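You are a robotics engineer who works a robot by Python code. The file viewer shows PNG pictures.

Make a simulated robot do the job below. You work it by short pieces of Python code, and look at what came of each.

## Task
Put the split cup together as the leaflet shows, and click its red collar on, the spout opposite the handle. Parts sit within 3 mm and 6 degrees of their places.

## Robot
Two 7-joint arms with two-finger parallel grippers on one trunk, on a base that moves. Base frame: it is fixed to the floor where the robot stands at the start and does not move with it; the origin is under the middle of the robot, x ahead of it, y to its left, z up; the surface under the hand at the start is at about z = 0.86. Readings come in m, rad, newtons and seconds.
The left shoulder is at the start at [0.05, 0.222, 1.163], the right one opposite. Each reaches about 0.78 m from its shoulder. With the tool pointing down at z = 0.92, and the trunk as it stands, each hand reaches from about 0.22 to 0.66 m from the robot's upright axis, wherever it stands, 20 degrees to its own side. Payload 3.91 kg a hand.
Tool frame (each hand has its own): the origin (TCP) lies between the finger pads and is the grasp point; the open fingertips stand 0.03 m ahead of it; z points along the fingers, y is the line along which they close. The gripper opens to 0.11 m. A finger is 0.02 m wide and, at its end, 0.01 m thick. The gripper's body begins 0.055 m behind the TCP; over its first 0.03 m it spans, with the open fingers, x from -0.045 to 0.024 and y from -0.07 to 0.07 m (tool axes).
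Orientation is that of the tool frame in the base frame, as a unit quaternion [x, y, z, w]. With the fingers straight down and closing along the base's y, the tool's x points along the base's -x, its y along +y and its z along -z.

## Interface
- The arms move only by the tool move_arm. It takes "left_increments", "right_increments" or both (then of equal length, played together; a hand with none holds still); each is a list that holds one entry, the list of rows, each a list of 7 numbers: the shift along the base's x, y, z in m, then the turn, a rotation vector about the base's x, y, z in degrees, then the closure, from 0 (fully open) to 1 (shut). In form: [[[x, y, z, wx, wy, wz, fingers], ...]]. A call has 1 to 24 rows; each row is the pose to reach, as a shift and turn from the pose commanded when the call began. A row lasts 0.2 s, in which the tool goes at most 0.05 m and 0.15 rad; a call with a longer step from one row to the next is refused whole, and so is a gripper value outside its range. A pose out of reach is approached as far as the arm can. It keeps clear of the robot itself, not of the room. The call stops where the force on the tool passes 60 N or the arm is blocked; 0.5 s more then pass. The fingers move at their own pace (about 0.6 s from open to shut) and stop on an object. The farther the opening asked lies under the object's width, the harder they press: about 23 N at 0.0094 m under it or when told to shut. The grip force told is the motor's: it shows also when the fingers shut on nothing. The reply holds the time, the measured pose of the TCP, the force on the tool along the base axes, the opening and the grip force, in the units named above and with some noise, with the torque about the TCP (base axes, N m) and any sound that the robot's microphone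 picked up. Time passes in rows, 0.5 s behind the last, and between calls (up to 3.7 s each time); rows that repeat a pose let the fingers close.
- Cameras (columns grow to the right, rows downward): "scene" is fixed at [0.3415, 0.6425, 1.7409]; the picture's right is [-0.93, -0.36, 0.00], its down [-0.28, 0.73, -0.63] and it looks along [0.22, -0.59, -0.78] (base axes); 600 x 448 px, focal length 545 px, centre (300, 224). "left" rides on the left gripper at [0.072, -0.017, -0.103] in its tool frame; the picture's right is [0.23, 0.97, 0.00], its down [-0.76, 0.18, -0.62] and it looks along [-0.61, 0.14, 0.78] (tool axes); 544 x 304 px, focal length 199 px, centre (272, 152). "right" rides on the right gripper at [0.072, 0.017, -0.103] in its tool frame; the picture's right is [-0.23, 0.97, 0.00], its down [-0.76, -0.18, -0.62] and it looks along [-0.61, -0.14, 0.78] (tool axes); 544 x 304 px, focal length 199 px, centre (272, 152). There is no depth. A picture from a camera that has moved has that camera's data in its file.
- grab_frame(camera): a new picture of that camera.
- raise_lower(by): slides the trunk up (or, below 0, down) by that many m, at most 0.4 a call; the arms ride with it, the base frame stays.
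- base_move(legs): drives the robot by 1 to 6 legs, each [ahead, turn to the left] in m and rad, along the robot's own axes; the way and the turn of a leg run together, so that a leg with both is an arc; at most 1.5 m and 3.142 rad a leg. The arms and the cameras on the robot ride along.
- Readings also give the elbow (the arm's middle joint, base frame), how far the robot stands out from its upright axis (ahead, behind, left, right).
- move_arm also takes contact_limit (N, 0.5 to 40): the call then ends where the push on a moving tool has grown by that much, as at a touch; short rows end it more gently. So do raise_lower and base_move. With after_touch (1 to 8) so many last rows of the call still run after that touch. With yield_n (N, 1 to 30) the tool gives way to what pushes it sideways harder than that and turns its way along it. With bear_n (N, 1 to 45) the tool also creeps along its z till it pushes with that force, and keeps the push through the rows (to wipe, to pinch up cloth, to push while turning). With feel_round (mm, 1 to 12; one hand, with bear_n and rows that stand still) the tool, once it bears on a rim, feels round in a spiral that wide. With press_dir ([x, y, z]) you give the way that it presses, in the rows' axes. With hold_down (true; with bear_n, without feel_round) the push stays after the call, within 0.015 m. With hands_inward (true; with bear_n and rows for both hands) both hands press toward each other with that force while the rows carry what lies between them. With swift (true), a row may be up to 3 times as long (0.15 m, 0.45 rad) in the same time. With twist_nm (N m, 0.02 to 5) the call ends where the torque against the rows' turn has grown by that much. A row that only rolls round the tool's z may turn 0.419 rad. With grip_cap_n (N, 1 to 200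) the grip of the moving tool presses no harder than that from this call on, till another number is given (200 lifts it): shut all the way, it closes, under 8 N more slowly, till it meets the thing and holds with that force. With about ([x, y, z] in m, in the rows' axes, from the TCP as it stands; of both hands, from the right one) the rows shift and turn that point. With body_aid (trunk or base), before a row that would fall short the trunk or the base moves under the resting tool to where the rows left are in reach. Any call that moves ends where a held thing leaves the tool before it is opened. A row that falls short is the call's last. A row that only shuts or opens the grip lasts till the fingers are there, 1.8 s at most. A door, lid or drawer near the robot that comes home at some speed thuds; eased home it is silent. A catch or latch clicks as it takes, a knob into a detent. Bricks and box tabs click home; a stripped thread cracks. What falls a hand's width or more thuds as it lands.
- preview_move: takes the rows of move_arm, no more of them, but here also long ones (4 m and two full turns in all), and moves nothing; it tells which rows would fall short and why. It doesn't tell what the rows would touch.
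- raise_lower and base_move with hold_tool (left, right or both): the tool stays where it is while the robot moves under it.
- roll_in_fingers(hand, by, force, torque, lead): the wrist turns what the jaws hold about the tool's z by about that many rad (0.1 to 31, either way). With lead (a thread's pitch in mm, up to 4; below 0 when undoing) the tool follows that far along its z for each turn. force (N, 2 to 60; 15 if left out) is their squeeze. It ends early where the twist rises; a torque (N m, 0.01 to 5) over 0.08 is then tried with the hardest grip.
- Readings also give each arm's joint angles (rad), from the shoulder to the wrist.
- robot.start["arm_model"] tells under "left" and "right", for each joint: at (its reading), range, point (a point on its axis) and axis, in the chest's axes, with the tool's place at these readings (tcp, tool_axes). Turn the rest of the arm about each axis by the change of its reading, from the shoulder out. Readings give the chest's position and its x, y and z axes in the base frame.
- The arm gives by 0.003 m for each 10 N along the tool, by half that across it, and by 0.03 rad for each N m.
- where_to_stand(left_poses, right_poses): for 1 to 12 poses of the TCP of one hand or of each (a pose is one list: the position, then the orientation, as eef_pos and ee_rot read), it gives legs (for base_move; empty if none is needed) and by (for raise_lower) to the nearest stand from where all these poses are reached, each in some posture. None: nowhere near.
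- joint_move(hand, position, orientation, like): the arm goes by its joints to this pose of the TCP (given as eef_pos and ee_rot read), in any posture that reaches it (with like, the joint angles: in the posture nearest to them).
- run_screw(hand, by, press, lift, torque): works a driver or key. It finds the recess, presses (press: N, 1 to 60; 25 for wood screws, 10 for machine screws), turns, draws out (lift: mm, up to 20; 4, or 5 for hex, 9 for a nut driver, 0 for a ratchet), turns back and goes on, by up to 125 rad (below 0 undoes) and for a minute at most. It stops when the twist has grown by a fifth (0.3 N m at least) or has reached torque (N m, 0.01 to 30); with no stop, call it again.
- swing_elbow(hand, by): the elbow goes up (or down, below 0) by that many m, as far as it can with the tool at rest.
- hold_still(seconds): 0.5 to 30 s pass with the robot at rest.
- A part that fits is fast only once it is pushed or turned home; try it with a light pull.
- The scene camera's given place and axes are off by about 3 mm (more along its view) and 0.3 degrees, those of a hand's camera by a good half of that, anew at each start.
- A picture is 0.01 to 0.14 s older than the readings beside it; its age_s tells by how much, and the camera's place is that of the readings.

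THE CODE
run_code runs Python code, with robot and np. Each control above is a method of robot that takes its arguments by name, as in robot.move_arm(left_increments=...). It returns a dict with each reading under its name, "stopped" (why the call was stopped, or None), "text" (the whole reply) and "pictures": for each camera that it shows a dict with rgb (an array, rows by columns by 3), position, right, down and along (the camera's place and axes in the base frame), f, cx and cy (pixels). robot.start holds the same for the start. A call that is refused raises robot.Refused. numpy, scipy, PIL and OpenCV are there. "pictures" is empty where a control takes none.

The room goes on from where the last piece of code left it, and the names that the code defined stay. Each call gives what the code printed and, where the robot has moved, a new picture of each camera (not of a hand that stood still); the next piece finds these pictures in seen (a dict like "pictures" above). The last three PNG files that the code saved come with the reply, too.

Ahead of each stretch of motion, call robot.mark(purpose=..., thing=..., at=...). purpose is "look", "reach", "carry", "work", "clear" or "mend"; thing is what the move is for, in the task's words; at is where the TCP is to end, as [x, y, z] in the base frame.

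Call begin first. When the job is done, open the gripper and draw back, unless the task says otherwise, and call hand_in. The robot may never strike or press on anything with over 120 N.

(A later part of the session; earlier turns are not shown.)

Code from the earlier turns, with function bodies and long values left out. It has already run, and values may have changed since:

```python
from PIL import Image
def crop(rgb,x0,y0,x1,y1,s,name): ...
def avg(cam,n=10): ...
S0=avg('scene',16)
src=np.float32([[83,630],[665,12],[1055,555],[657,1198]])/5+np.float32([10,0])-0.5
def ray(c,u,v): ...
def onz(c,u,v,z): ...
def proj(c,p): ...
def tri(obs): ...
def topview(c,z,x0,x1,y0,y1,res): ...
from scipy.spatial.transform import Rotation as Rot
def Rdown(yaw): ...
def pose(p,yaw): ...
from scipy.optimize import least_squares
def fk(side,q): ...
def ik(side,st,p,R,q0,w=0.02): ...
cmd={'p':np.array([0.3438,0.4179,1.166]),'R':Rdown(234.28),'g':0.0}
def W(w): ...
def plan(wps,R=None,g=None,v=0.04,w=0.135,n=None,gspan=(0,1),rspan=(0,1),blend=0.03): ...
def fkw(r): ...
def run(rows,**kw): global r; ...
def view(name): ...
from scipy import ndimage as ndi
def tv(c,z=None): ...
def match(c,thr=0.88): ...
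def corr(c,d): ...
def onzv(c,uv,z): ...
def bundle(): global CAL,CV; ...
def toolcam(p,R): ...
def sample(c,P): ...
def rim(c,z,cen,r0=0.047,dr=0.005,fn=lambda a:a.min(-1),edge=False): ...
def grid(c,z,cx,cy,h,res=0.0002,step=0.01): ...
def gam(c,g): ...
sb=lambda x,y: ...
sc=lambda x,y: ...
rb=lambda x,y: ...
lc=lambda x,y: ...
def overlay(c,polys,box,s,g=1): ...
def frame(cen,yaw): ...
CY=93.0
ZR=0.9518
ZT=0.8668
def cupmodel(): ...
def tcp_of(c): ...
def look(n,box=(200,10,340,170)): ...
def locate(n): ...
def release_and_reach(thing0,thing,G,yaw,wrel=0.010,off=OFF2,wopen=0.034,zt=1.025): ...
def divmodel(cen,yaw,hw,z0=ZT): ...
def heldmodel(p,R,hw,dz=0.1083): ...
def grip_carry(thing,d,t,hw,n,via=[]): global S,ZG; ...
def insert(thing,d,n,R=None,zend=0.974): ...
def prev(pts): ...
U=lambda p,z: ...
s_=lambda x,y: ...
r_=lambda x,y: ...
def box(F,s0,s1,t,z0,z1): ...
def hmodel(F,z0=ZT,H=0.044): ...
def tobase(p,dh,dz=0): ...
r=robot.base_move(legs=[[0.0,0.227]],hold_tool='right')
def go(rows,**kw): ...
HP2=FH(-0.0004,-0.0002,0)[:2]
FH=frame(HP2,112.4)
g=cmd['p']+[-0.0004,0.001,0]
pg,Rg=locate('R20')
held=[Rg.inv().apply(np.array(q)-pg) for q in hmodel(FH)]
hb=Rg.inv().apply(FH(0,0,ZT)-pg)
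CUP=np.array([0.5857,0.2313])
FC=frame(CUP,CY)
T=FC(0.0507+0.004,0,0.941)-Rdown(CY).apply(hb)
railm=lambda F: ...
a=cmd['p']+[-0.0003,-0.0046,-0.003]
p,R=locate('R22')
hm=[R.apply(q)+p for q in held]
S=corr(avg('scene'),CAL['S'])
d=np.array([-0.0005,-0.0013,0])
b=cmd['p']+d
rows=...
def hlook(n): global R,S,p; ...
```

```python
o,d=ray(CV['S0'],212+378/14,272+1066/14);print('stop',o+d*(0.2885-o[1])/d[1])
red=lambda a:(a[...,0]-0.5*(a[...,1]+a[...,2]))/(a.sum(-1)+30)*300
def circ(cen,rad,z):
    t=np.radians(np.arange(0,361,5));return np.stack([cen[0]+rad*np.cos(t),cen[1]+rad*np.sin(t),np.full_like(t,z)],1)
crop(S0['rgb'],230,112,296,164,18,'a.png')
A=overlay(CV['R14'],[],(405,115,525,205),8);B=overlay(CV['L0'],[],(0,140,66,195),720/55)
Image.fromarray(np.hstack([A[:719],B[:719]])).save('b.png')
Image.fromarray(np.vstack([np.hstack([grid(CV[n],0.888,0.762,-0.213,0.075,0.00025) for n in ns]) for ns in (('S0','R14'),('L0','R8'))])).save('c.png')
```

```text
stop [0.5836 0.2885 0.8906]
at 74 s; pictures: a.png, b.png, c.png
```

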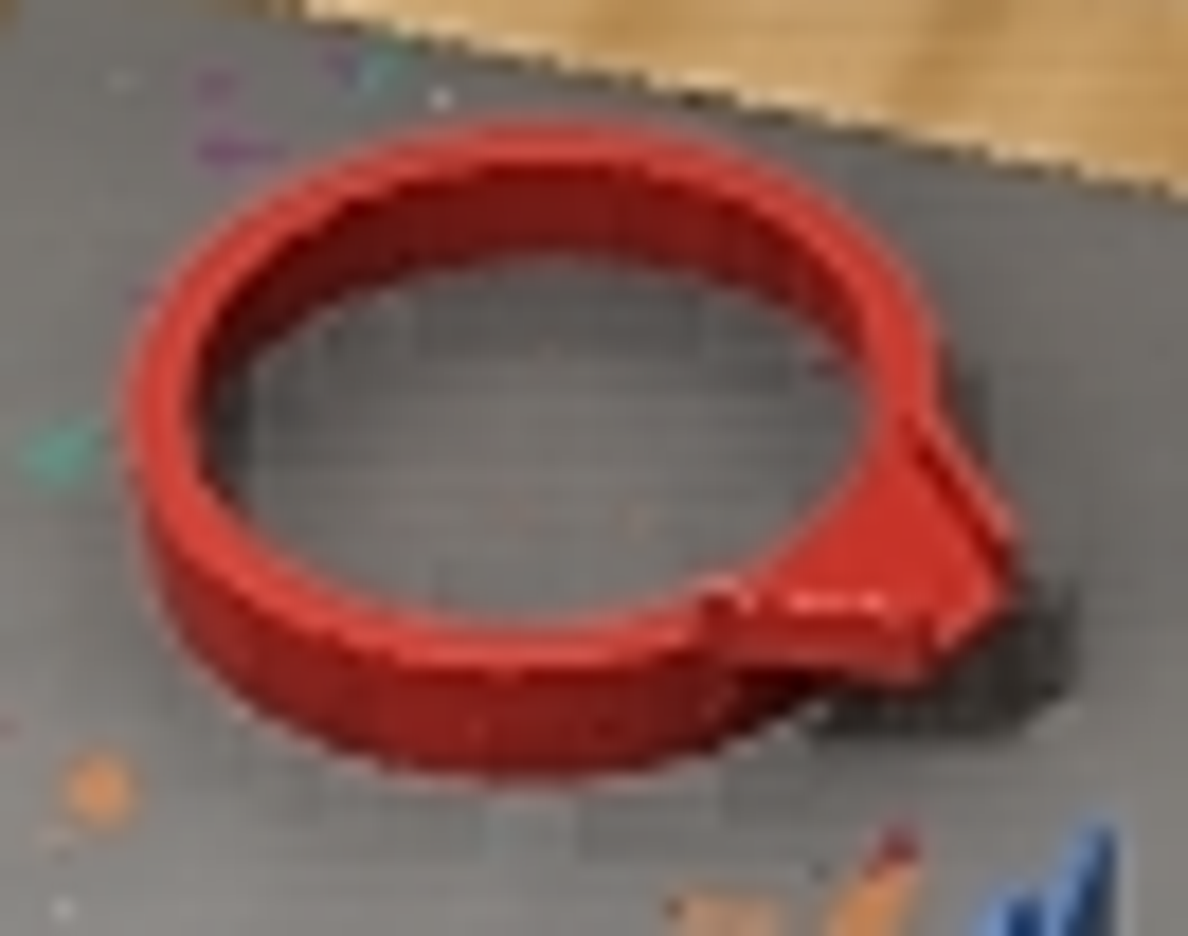

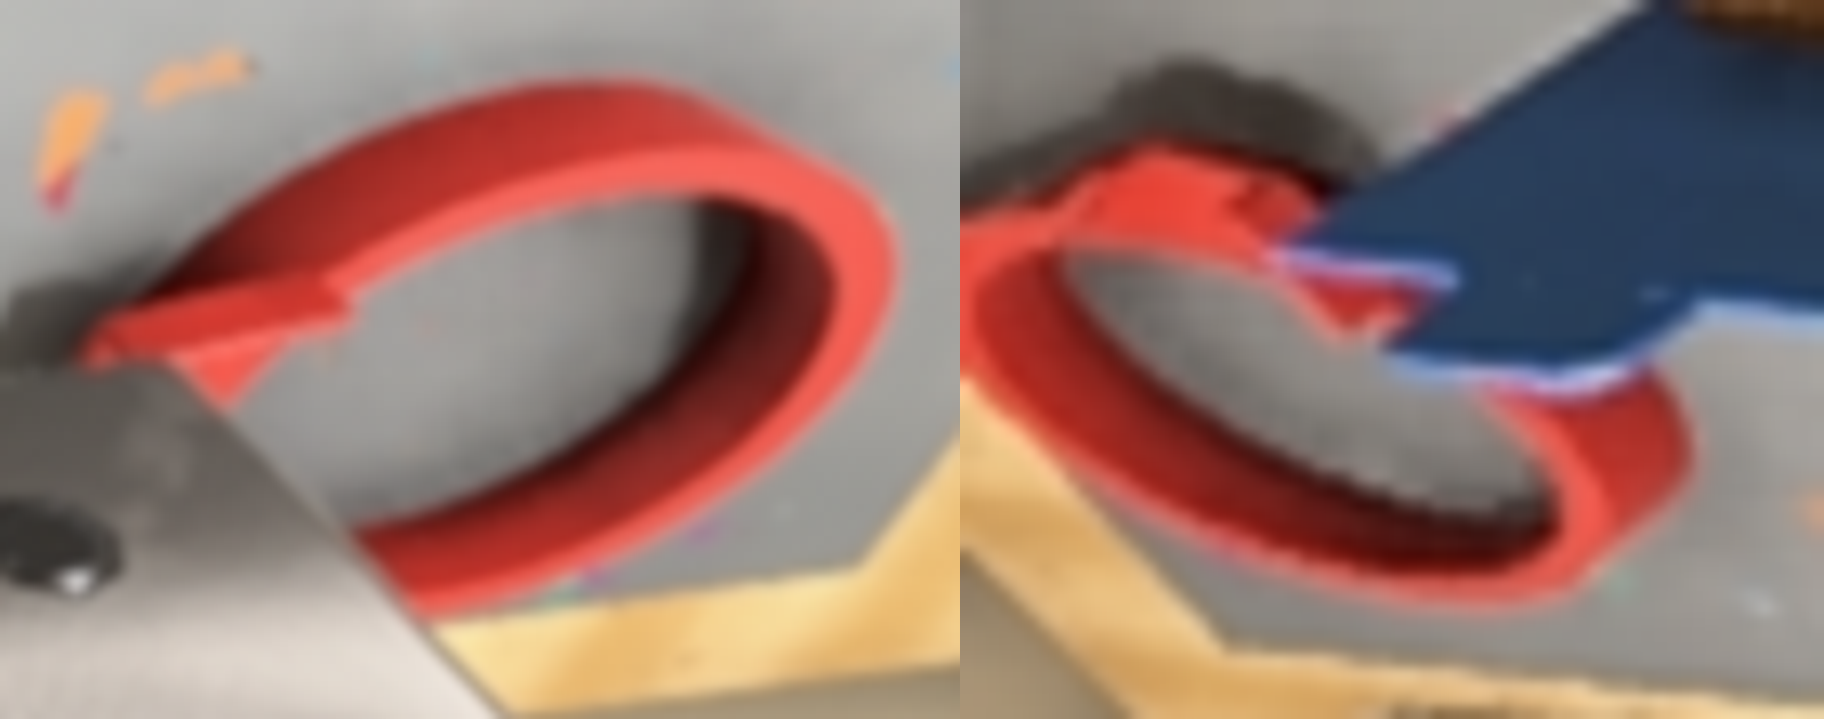

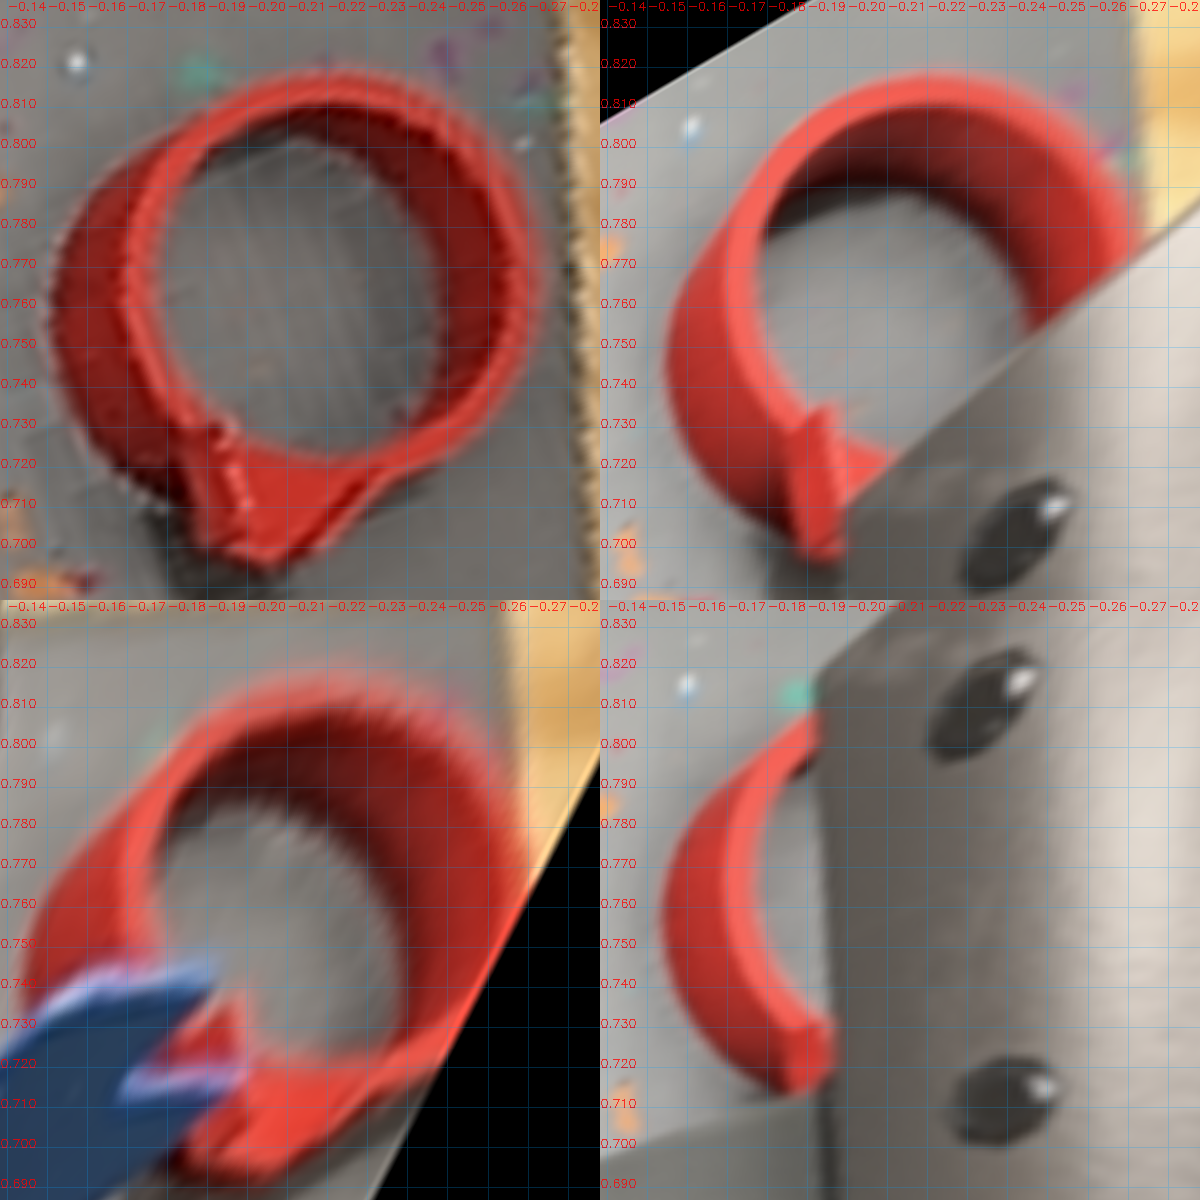

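```python
cs=CV['S0'];pa=onz(cs,*(src[3]+.5),ZT);pb=onz(cs,*(src[2]+.5),ZT);e=(pb-pa)/np.linalg.norm(pb-pa)
o,d=ray(cs,*(src[1]+.5));print('leaflet',pa,pb,o+d*((pb-o)@e)/(d@e))
CC=np.array([0.7672,-0.2208]);SY=165.3
c=cmd['p'];dy=SY-180-CY
prev([U(c,1.03),[0.68,0.03,1.03,dy/2],U(CC,1.0)+[dy],U(CC,0.90)+[dy],U(CC,0.98)+[dy],[0.68,0.0,1.03,dy/2],U(CUP,1.03),U(CUP,0.96)])
sv=dict(cmd);rows=plan([U(c,1.035),U(CC,1.01),U(CC,0.945)],Rdown(SY-180),0.0,gspan=(0.15,0.7),rspan=(0.12,0.95),blend=0.03,v=0.045,w=0.145)
print(len(rows),robot.preview_move(right_increments=[rows])['text'])
```

```text
leaflet [0.8737 0.1328 0.8668] [ 0.8998 -0.2845  0.8668] [ 1.049  -0.2752  1.1265]
every row is in reach
18 every row is in reach
at 74 s; pictures: scene
```

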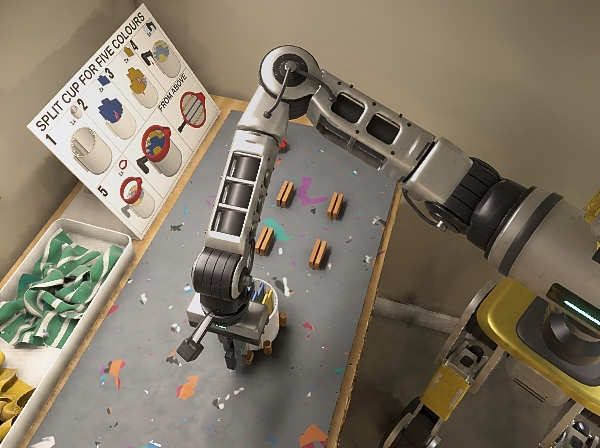

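```python
robot.mark(purpose='clear',thing='handle',at=(cmd['p']+[0,0,0.055]).tolist())
w=W(0.024)
run([[0,0,0,0,0,0,w],[0,0,0.0,0,0,0,w],[0,0,0.003,0,0,0,w],[0,0,0.02,0,0,0,w],[0,0,0.055,0,0,0,w]])
c=cmd['p'];off=np.array([0,0.0005,0]);Hv=np.array(U(CC,0.94))-off
robot.mark(purpose='reach',thing='red collar',at=Hv.tolist())
go(plan([U(c,1.035),U(Hv,1.01),Hv],Rdown(SY-180),0.0,gspan=(0.1,0.7),rspan=(0.03,0.95),blend=0.04,v=0.045,w=0.145))
p,R=locate('R24')
Image.fromarray(grid(CV['R24'],0.888,0.762,-0.218,0.075,0.00015)).save('a.png')
S8=corr(avg('scene'),CAL['S']);print(rim(S8,ZR,CUP))
Image.fromarray(overlay(S8,[],(200,265,300,385),9)).save('b.png')
```

```text
rows 5 t 75.8 stopped None 
 cmd [0.5818 0.3007 1.0027] meas [0.5802, 0.2989, 1.0014] fk [0.5813 0.3004 1.0028] 
 rot err [-0.08  0.08  0.08] [ 0.01 -0.1   0.23] F [0.4, -0.3, 0.3] T [-0.02, 0.03, -0.02] w 0.0241 0.1 
 q [-0.361, 1.979, 0.213, 1.96, -1.274, 1.274, 0.007] elbow [0.58, 0.0225, 1.2693] chest [0.0811, 0.1117, 1.1642]
 >> right joints allow a turn about the tool's z of: [3.316, -2.967]
rows 16 t 79.5 stopped None 
 cmd [ 0.7672 -0.2213  0.94  ] meas [0.7677, -0.2223, 0.9395] fk [ 0.767  -0.2227  0.9404] 
 rot err [ 0.01  0.11 -0.  ] [-0.03  0.01 -0.07] F [0.1, -0.7, -0.3] T [0.01, -0.02, -0.01] w 0.1099 0.1 
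 q [1.049, 2.091, -1.906, 0.866, -0.815, 1.194, 0.007] elbow [0.505, -0.1402, 1.2219] chest [0.0812, 0.1115, 1.1637]
 >> right joints allow a turn about the tool's z of: [3.316, -3.142]
R24 0 tcp [ 0.7666 -0.2204  0.9394] off [-0.0006  0.0009 -0.0006] [-0.08  0.09 -0.05]
(array([0.5858, 0.2316, 0.0465]), np.float64(0.00015))
at 80 s; pictures: scene, right, a.png, b.png
```

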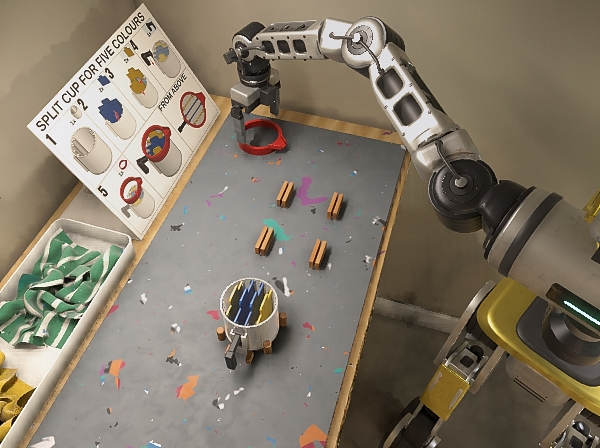

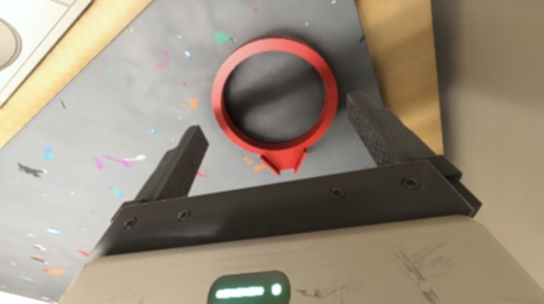

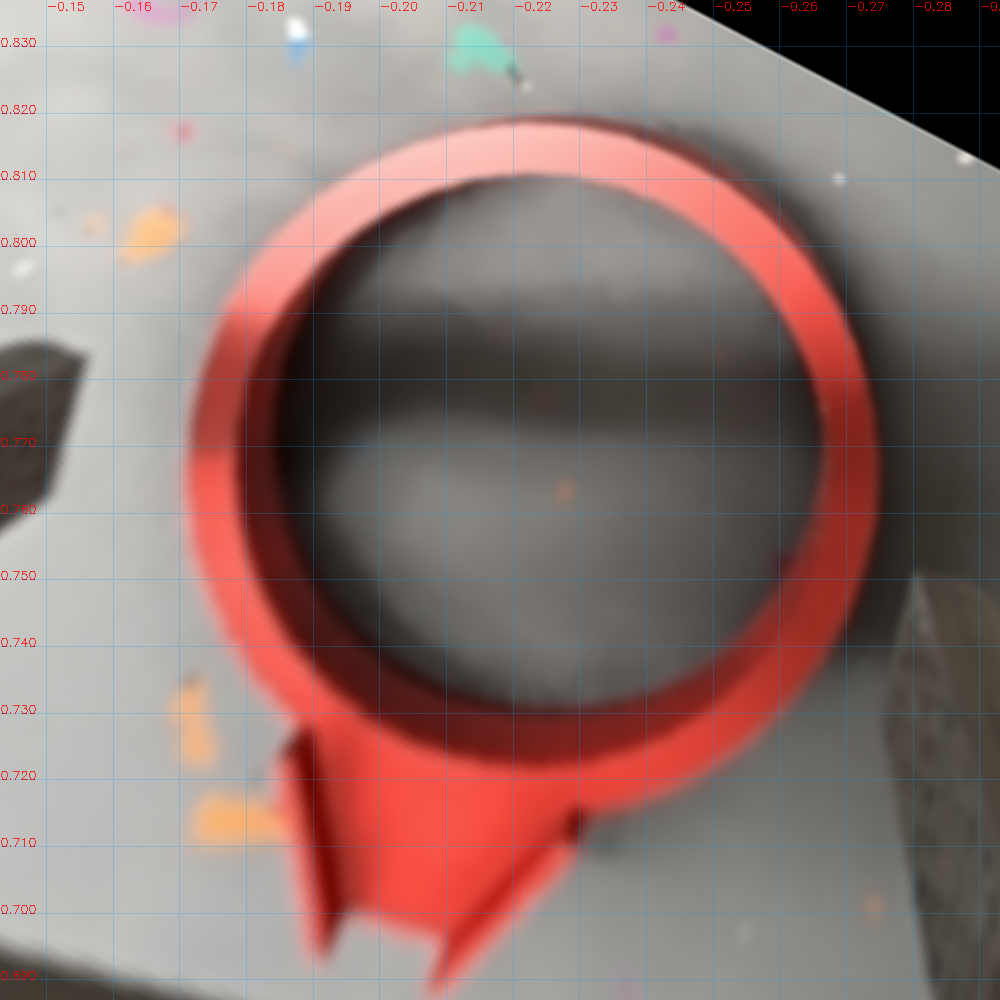

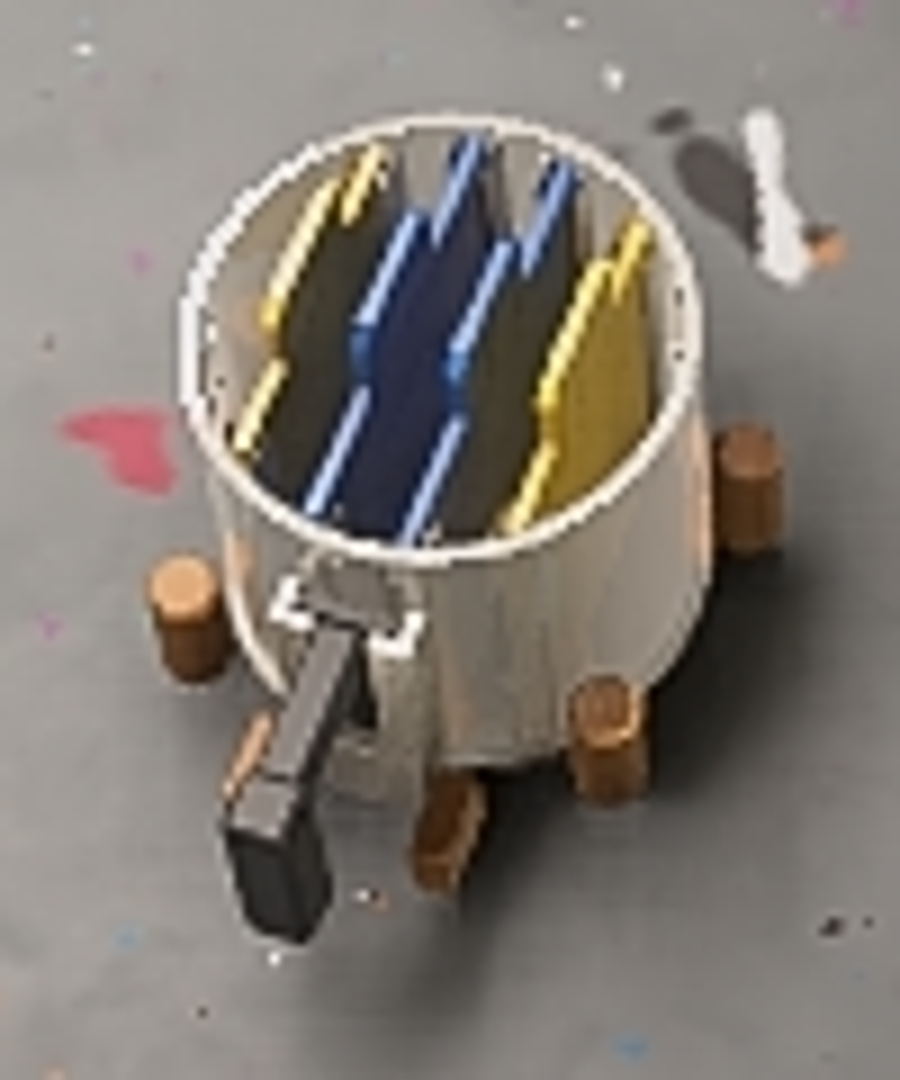

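```python
SY=163.2
a=cmd['p']+[-0.0002,-0.0018,-0.008];b=a.copy();b[2]=0.9025
robot.mark(purpose='reach',thing='red collar',at=b.tolist())
go(plan([a,b],Rdown(SY-180),v=0.01,blend=0.002,rspan=(0,0.3)),contact_limit=5)
assert not r['stopped']
run([[0,0,0,0,0,0,1.0]]);ZG=fkw(r)[0][2]
pg,Rg=locate('R25')
Image.fromarray(grid(CV['R25'],0.888,0.762,-0.218,0.075,0.00015)).save('a.png')
```

```text
rows 6 t 81.5 stopped None 
 cmd [ 0.767  -0.2231  0.9025] meas [0.7668, -0.2239, 0.903] fk [ 0.7667 -0.2235  0.9028] 
 rot err [ 0.   -0.    0.25] [ 0.07 -0.07  0.27] F [0.7, 0.0, 1.1] T [0.02, 0.0, 0.01] w 0.1099 0.1 
 q [1.154, 2.035, -2.059, 0.822, -0.78, 1.131, 0.012] elbow [0.5132, -0.1364, 1.204] chest [0.0802, 0.1116, 1.1633]
 >> right joints allow a turn about the tool's z of: [3.316, -3.142]
rows 1 t 82.2 stopped None 
 cmd [ 0.767  -0.2231  0.9025] meas [0.7669, -0.2239, 0.9029] fk [ 0.7669 -0.2232  0.9025] 
 rot err [ 0. -0.  0.] [ 0.05 -0.04 -0.05] F [-0.5, -0.2, -0.7] T [0.01, 0.02, 0.0] w 0.1031 22.7 
 q [1.154, 2.033, -2.061, 0.82, -0.778, 1.131, 0.017] elbow [0.5132, -0.1364, 1.204] chest [0.0802, 0.1117, 1.1633]
 >> right_mean force: [-0.16, 0.12, 0.07]
 >> right joints allow a turn about the tool's z of: [3.316, -3.142]
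R25 1 tcp [ 0.768  -0.2217  0.9021] off [ 0.001   0.0014 -0.0004] [ 0.06 -0.1  -0.22]
at 82 s; pictures: scene, right, a.png
```

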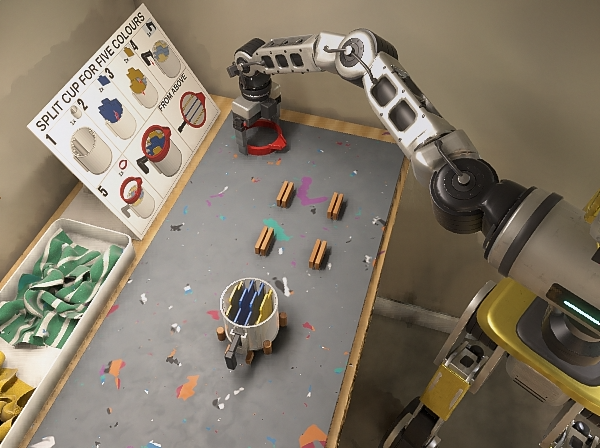

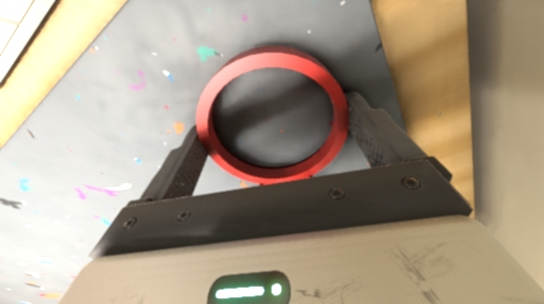

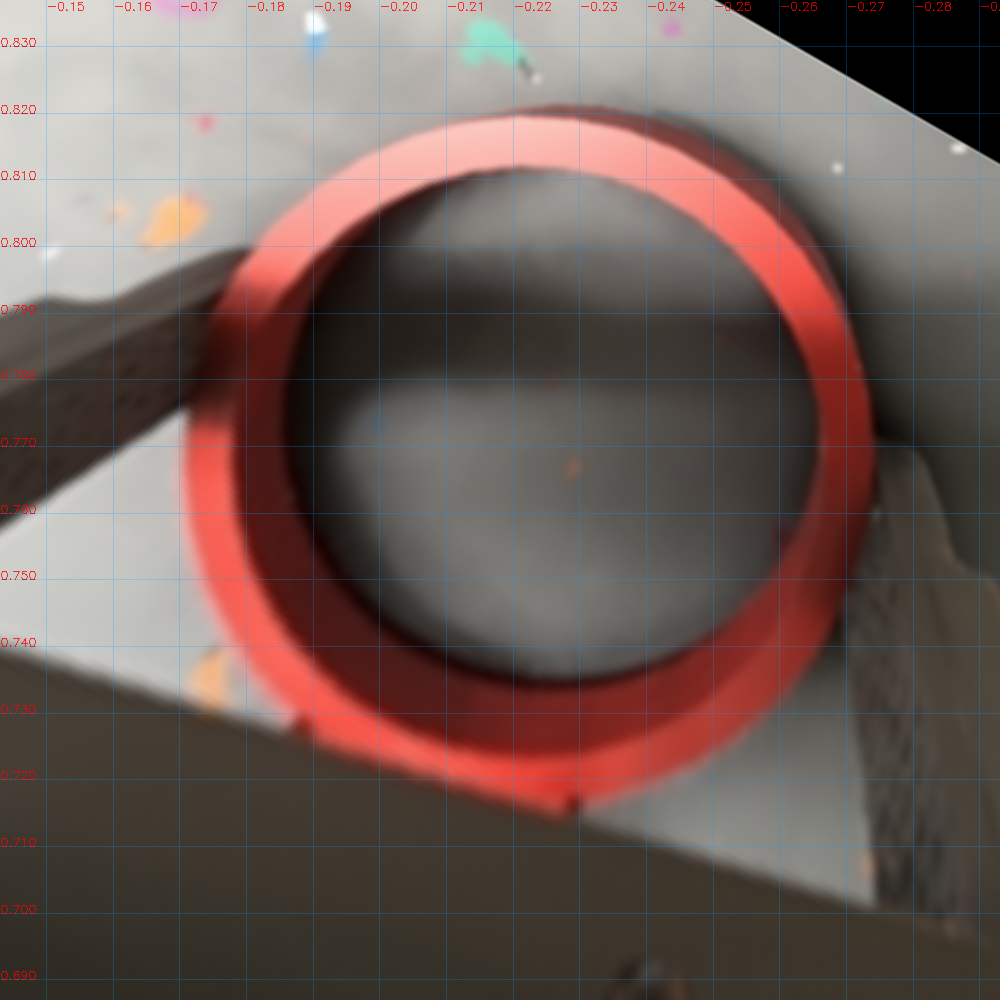

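```python
CUP=np.array([0.5858,0.2315]);FC=frame(CUP,CY)
cb=np.array([-0.0002,0.0005,0.0353])
T=np.array([*CUP,0.958])-Rdown(CY).apply(cb)-[0,0.0008,0];c=cmd['p']
robot.mark(purpose='carry',thing='red collar',at=T.tolist())
go(plan([U(c,1.0),U(T,1.045),T],Rdown(CY),rspan=(0.06,0.9),blend=0.05,v=0.04,w=0.14))
def collarm(p,R): return [R.apply(circ(cb,rad,z))+p for rad,z in ((0.052,0.0141),(0.0443,0.0141),(0.052,0.0353))]
def clook(n):
    global p,R,S
    p,R=locate(n);hm=collarm(p,R)+[circ(CUP,0.0466,ZR)];print('bottom',p+R.apply(cb))
    S=corr(avg('scene'),CAL['S'])
    Image.fromarray(np.hstack([overlay(CV[n],m,(185,10,360,195),5) for m in ([],hm)])).save('b.png')
    Image.fromarray(np.hstack([overlay(S,m,(200,265,295,380),8) for m in ([],hm)])).save('c.png')
clook('R26')
```

```text
rows 18 t 86.2 stopped None 
 cmd [0.5853 0.2309 0.9933] meas [0.5855, 0.2313, 0.9932] fk [0.5847 0.2317 0.9926] 
 rot err [ 0.09 -0.24 -0.08] [ 0.05 -0.32 -0.17] F [-0.3, 0.1, -0.8] T [0.05, 0.0, 0.0] w 0.1031 22.7 
 q [0.319, 1.894, -0.452, 2.115, -1.368, 1.316, -0.052] elbow [0.5629, -0.0472, 1.2512] chest [0.0801, 0.112, 1.1634]
 >> right joints allow a turn about the tool's z of: [3.491, -2.967]
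R26 5 tcp [0.5855 0.2329 0.9934] off [0.0002 0.002  0.0001] [ 0.   -0.43 -0.18]
bottom [0.5863 0.2327 0.9581]
at 86 s; pictures: scene, right, b.png, c.png
```

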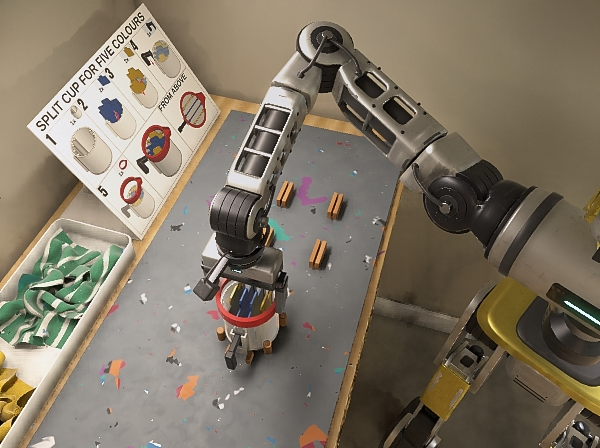

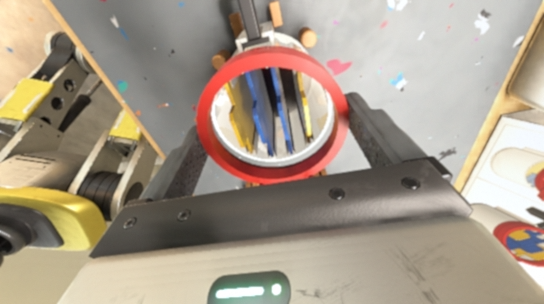

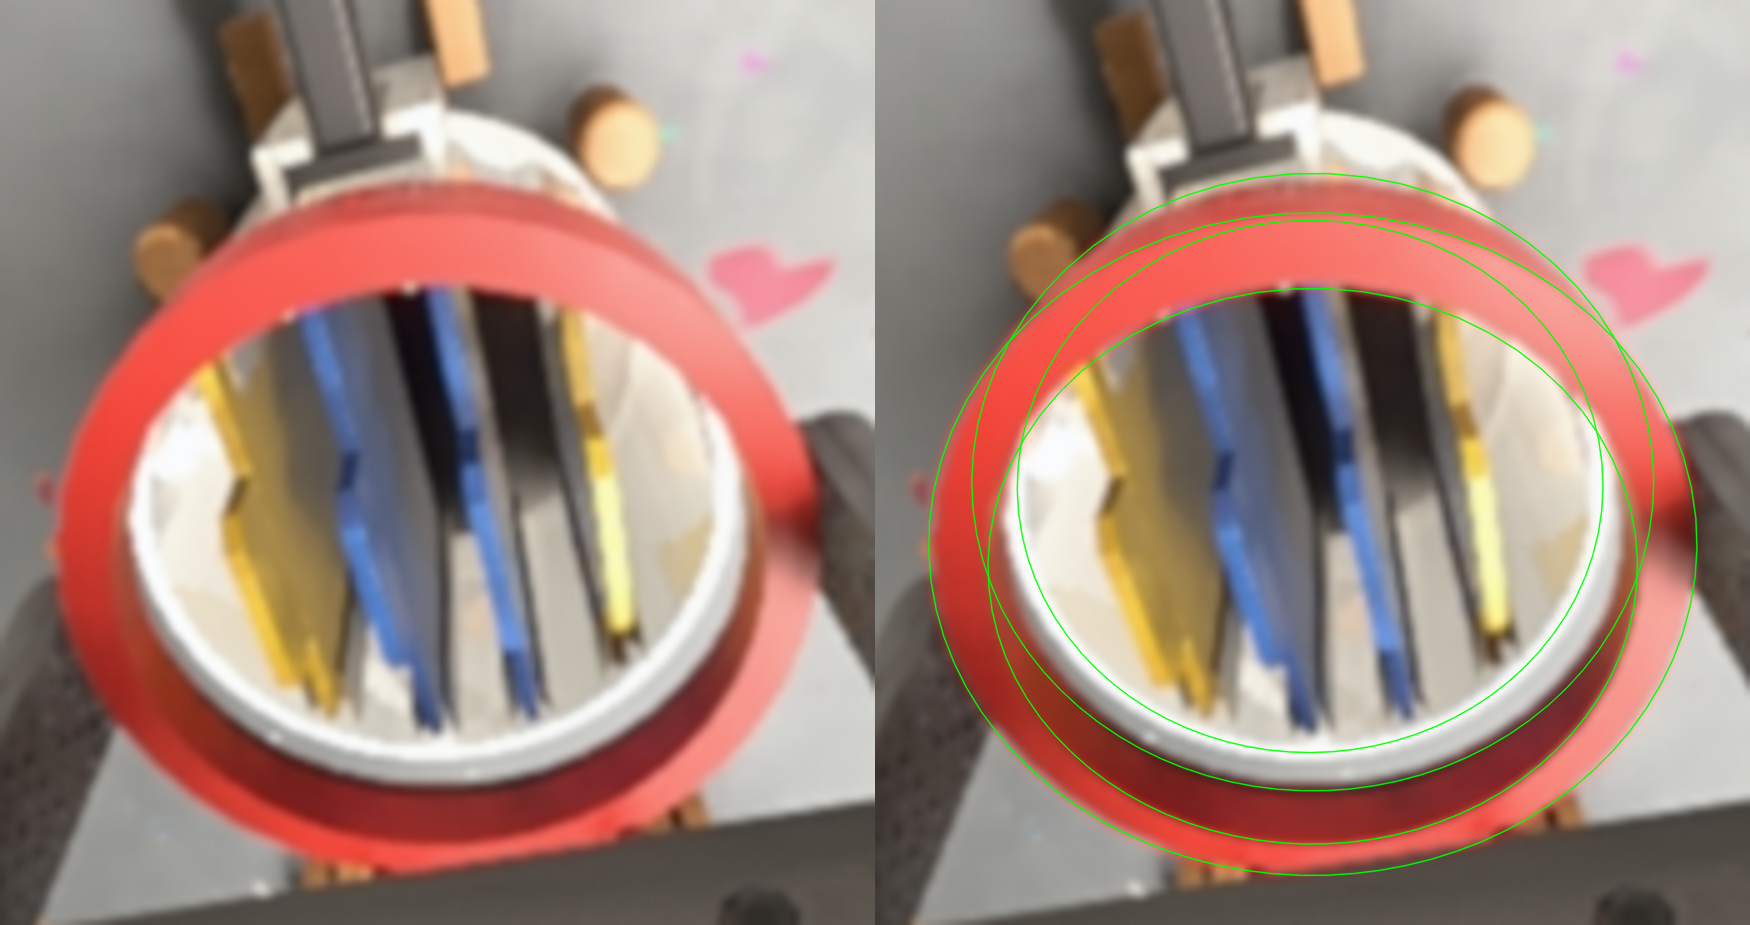

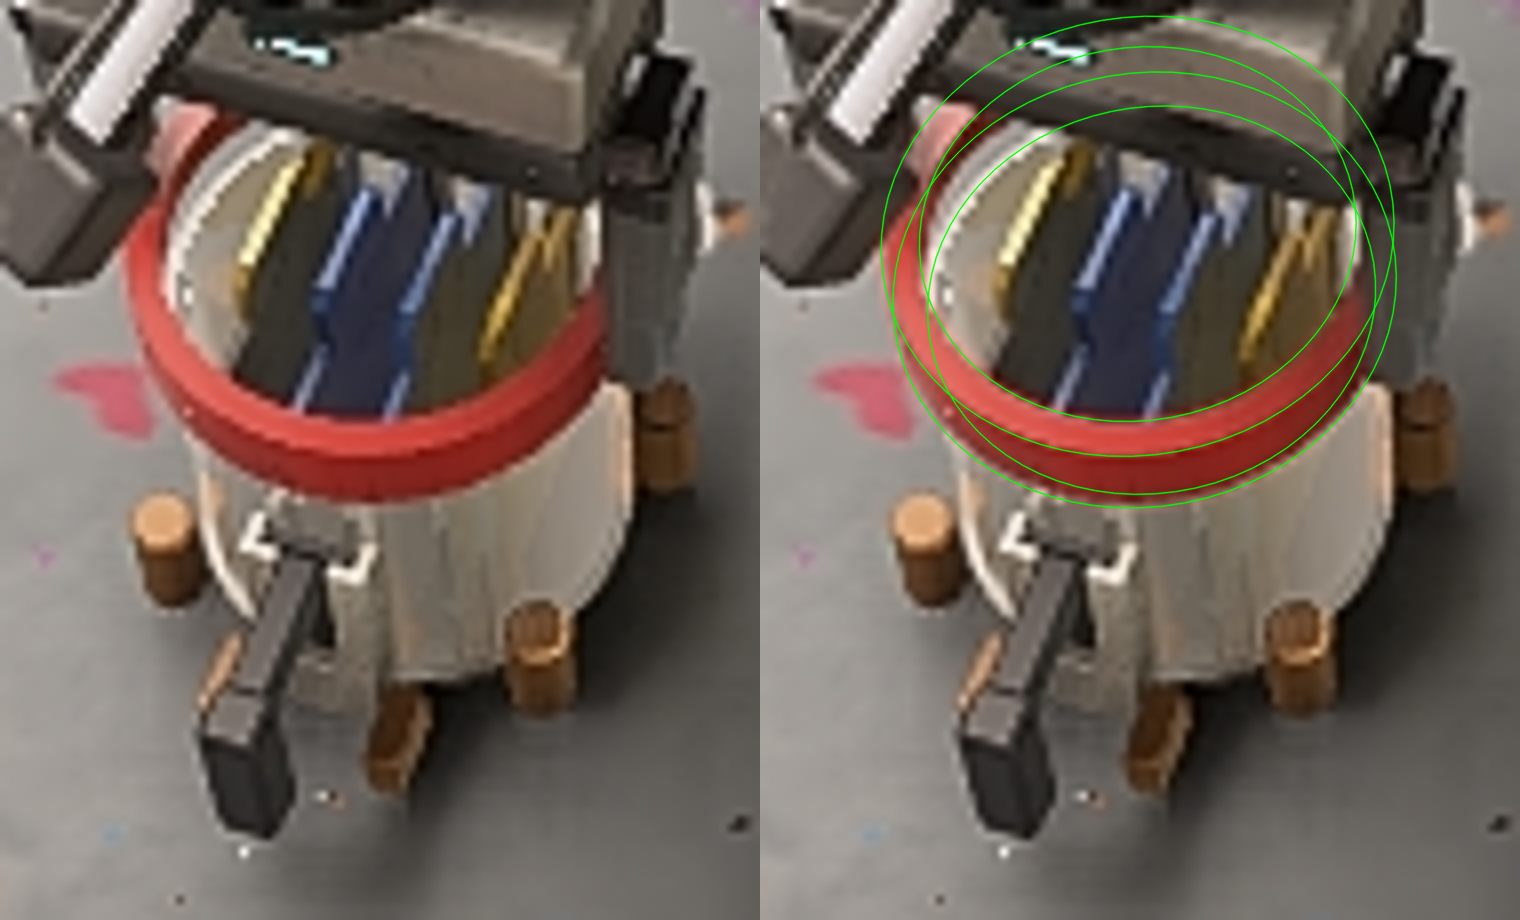

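```python
print(rim(CV['R26'],ZR,CUP,0.0466,0.002))
d=np.array([-0.0004,-0.0012,0]);b=cmd['p']+d;b[2]=0.964
robot.mark(purpose='work',thing='red collar',at=[b[0],b[1],0.969])
rows=[[d[0],d[1],float(z),0,0.2,0,1.0] for z in [-0.002,-0.005,-0.008,-0.012,-0.016,-0.020,-0.024,b[2]-cmd['p'][2]]]
go(rows,contact_limit=8)
if r['stopped']:cmd['p']=np.array([b[0],b[1],fkw(r)[0][2]])
clook('R27')
```

```text
(array([0.5856, 0.2314, 0.0466]), np.float64(0.00026))
rows 8 t 87.9 stopped stopped in row 6 (right hand): the force on the tool changed by as much as was asked; the commanded pose now lies on the row's line, as far along as the tool got 
 cmd [0.5849 0.2297 0.964 ] meas [0.5847, 0.2287, 0.9829] fk [0.5838 0.2296 0.983 ] 
 rot err [ 0.   -0.36 -0.08] [-0.02 -0.35 -0.09] F [0.2, -0.3, 1.7] T [-0.05, 0.01, 0.02] w 0.1031 23.2 
 q [0.316, 1.892, -0.483, 2.121, -1.384, 1.288, -0.052] elbow [0.5623, -0.0475, 1.248] chest [0.0799, 0.112, 1.1633]
 >> right joints allow a turn about the tool's z of: [3.491, -2.967]
 >> stopped in row 6 (right hand): the force on the tool changed by as much as was asked; the commanded pose now lies on the row's line, as far along as the tool got
R27 5 tcp [0.5852 0.2304 0.9835] off [0.0003 0.0007 0.0005] [-0.05 -0.39 -0.1 ]
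bottom [0.5858 0.2302 0.9482]
at 88 s; pictures: scene, right, b.png, c.png
```

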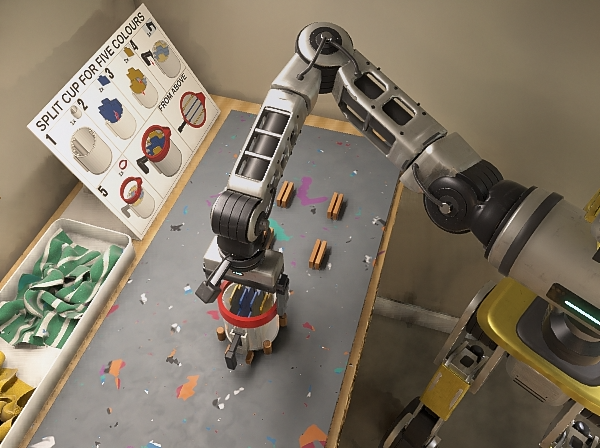

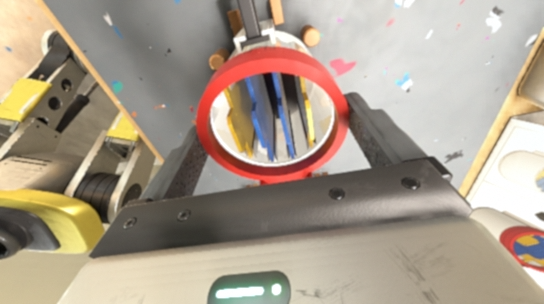

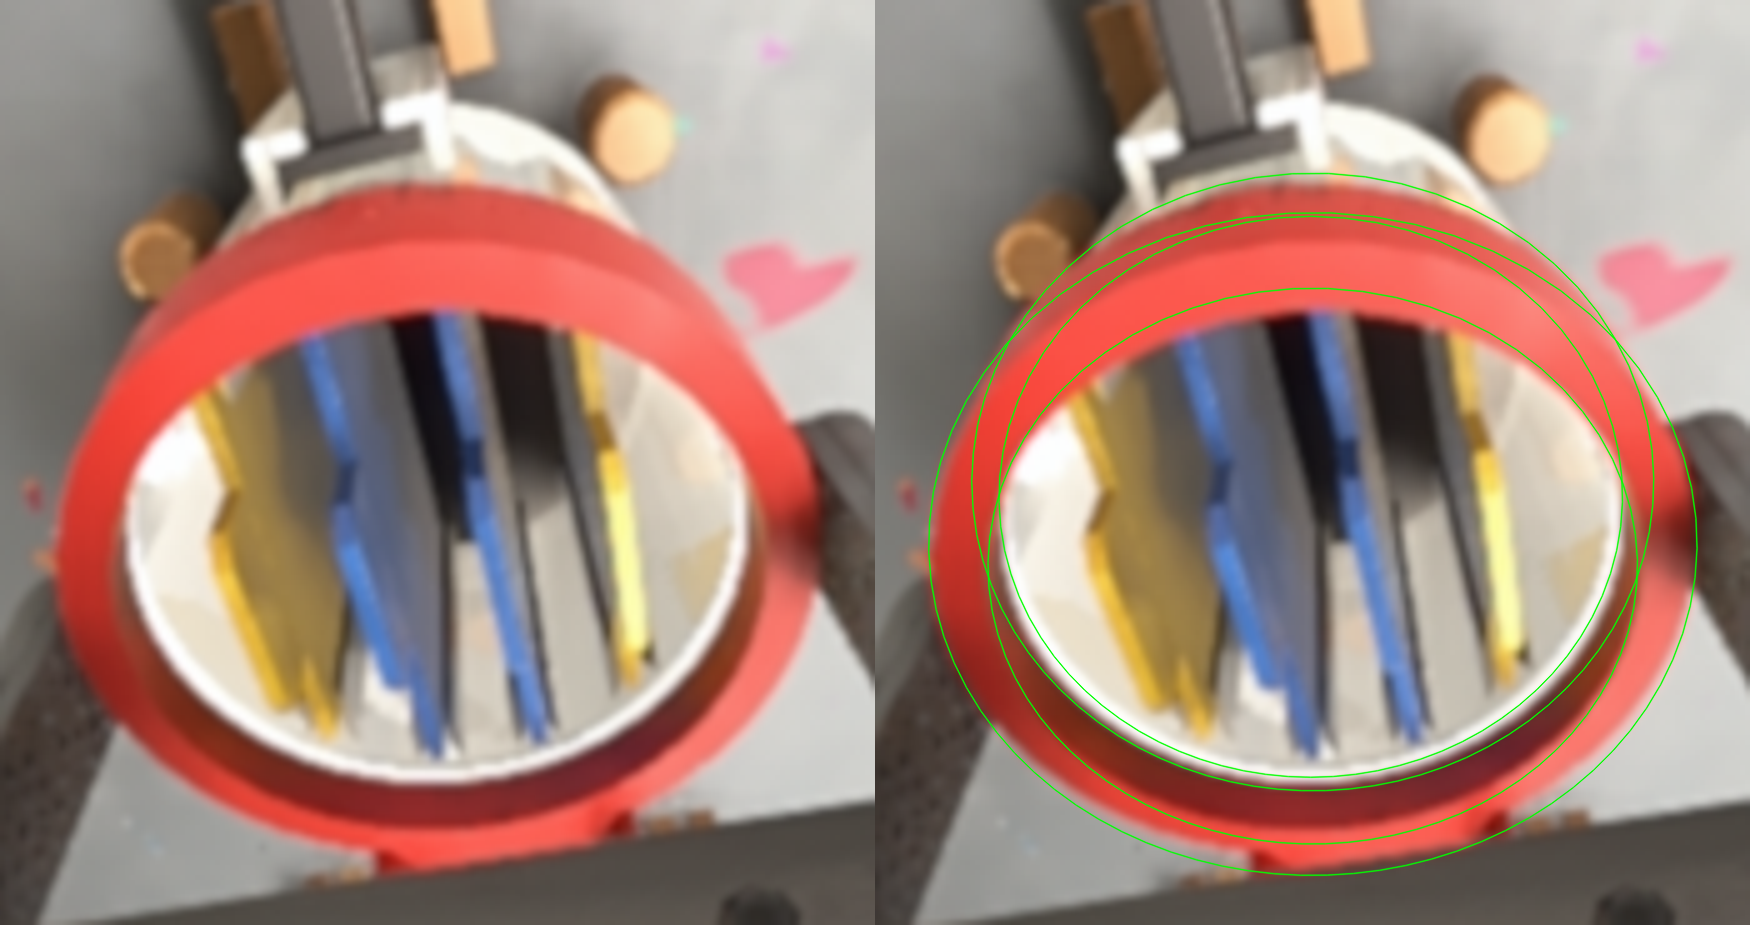

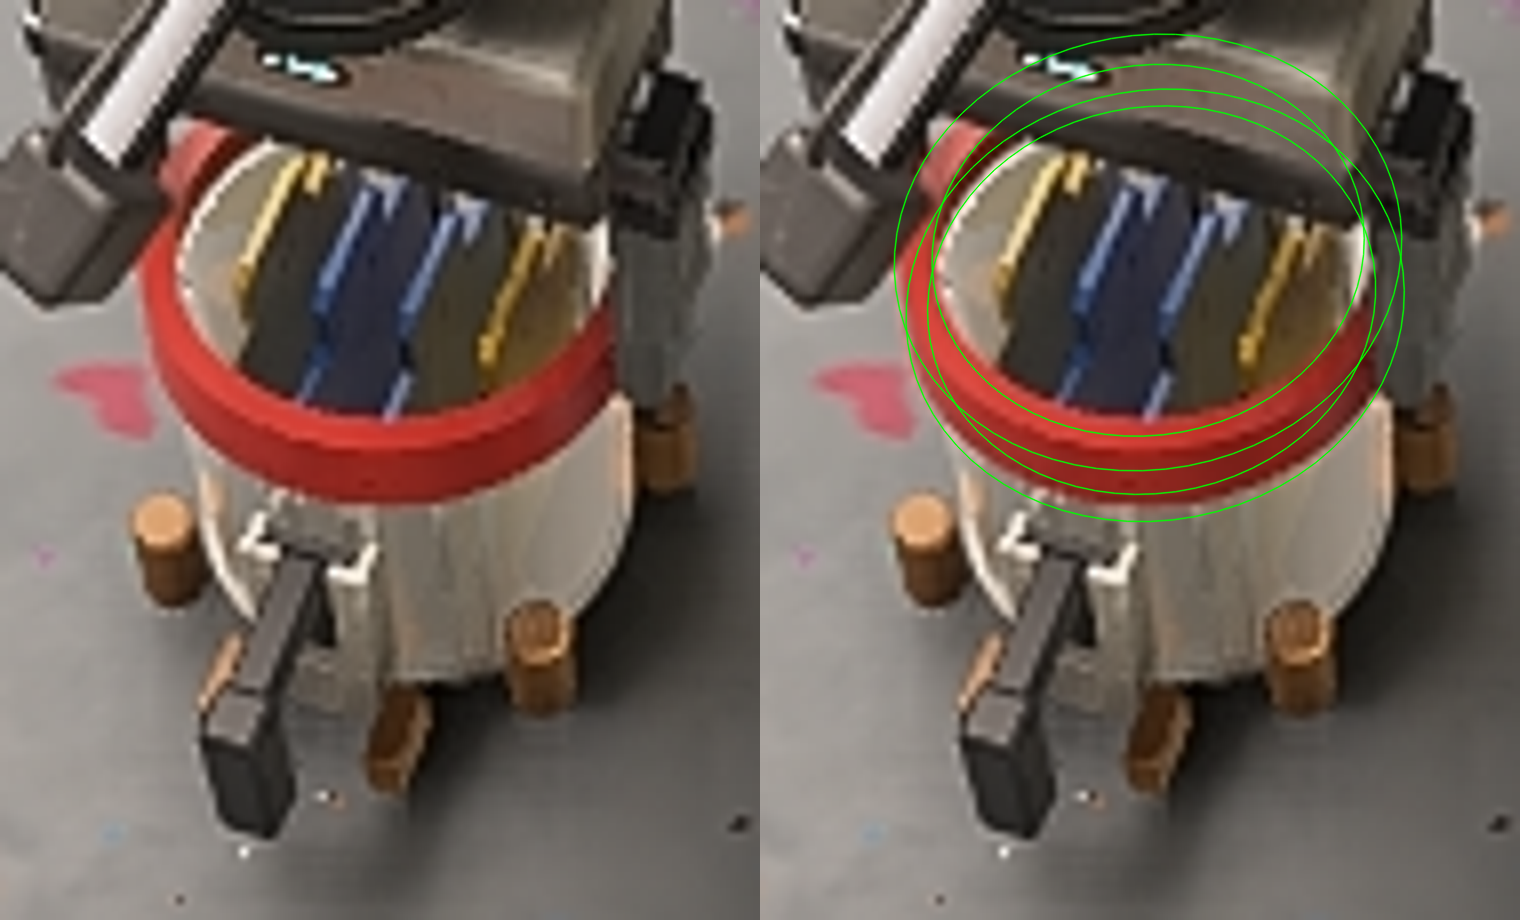

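```python
def fitcollar(c,x0,ri=0.0443,ro=0.052,dr=0.0018,skip=lambda th,k:np.zeros(len(th),bool)):
    x=np.array(x0,float);th=np.radians(np.arange(0,360,4))
    for it in range(4):
        Rm=Rot.from_rotvec([x[3],x[4],0]);rs=np.arange(-dr,dr,0.00005);obs=[]
        for k,rad in enumerate((ri,ro)):
            L=np.stack([np.outer(np.cos(th),rad+rs),np.outer(np.sin(th),rad+rs),np.zeros((len(th),len(rs)))],-1)
            P=L@Rm.as_matrix().T+x[:3]
            g=np.linalg.norm(ndi.gaussian_filter1d(sample(c,P),4,axis=1,order=1),axis=-1);j=g.argmax(1)
            ok=(j>3)&(j<len(rs)-4)&~skip(np.degrees(th),k)
            obs.append((rad,proj(c,P[np.arange(len(th)),j])[ok]))
        def f(x):
            n=Rot.from_rotvec([x[3],x[4],0]).apply([0,0,1]);e=[]
            for rad,uv in obs:
                d=c['along']+np.outer((uv[:,0]-c['cx'])/c['f'],c['right'])+np.outer((uv[:,1]-c['cy'])/c['f'],c['down'])
                q=c['position']+d*(((x[:3]-c['position'])@n)/(d@n))[:,None];e.append(np.linalg.norm(q-x[:3],axis=1)-rad)
            return np.concatenate(e)*1000
        s=least_squares(f,x,loss='cauchy',f_scale=0.15,x_scale=[.001]*3+[.01]*2);x=s.x
    return x,np.median(abs(s.fun))
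sk=lambda th,k:(k==1)&(abs(th-273)<35)
x26,e=fitcollar(CV['R26'],[0.5862,0.2327,0.9793,0,0],skip=sk);print(x26[:3],np.degrees(x26[3:]),e)
x27,e=fitcollar(CV['R27'],[0.5858,0.229,0.9695,0.12,0],skip=sk);print(x27[:3],np.degrees(x27[3:]),e)
x25,e=fitcollar(CV['R25'],[0.7677,-0.2221,0.888,0,0],skip=lambda th,k:(k==1)&(abs(th-163)<35));print(x25[:3],np.degrees(x25[3:]),e)
def cm(x,h=0.021):
    Rm=Rot.from_rotvec([x[3],x[4],0]);return [Rm.apply(circ([0,0],rad,z))+x[:3] for rad,z in ((0.052,0),(0.0443,0),(0.052,-h),(0.049,-h))]
print(rim(CV['R27'],ZR,CUP,0.0466,0.002),CAL['z'])
Image.fromarray(np.hstack([overlay(CV[n],cm(x),(185,10,360,195),5) for n,x in (('R26',x26),('R27',x27))])).save('b.png')
Image.fromarray(np.hstack([overlay(S,cm(x27),(200,265,295,380),8),overlay(CV['S0'],cm(np.array([0.7672,-0.2208,0.888,0,0])),(230,108,296,165.5),16)[:920]]) if False else overlay(S,cm(x27),(200,265,295,380),8)).save('c.png')
```

```text
[0.5861 0.2325 0.9791] [-0.3214 -0.408 ] 0.19749873137125257
[0.5858 0.2287 0.9691] [5.5819 0.241 ] 0.24320996016369972
[ 0.7676 -0.2222  0.8879] [-0.0252 -0.0101] 0.1506868574537093
(array([0.5856, 0.2304, 0.0451]), np.float64(0.00055)) 0.866912121056414
at 88 s; pictures: b.png, c.png
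```

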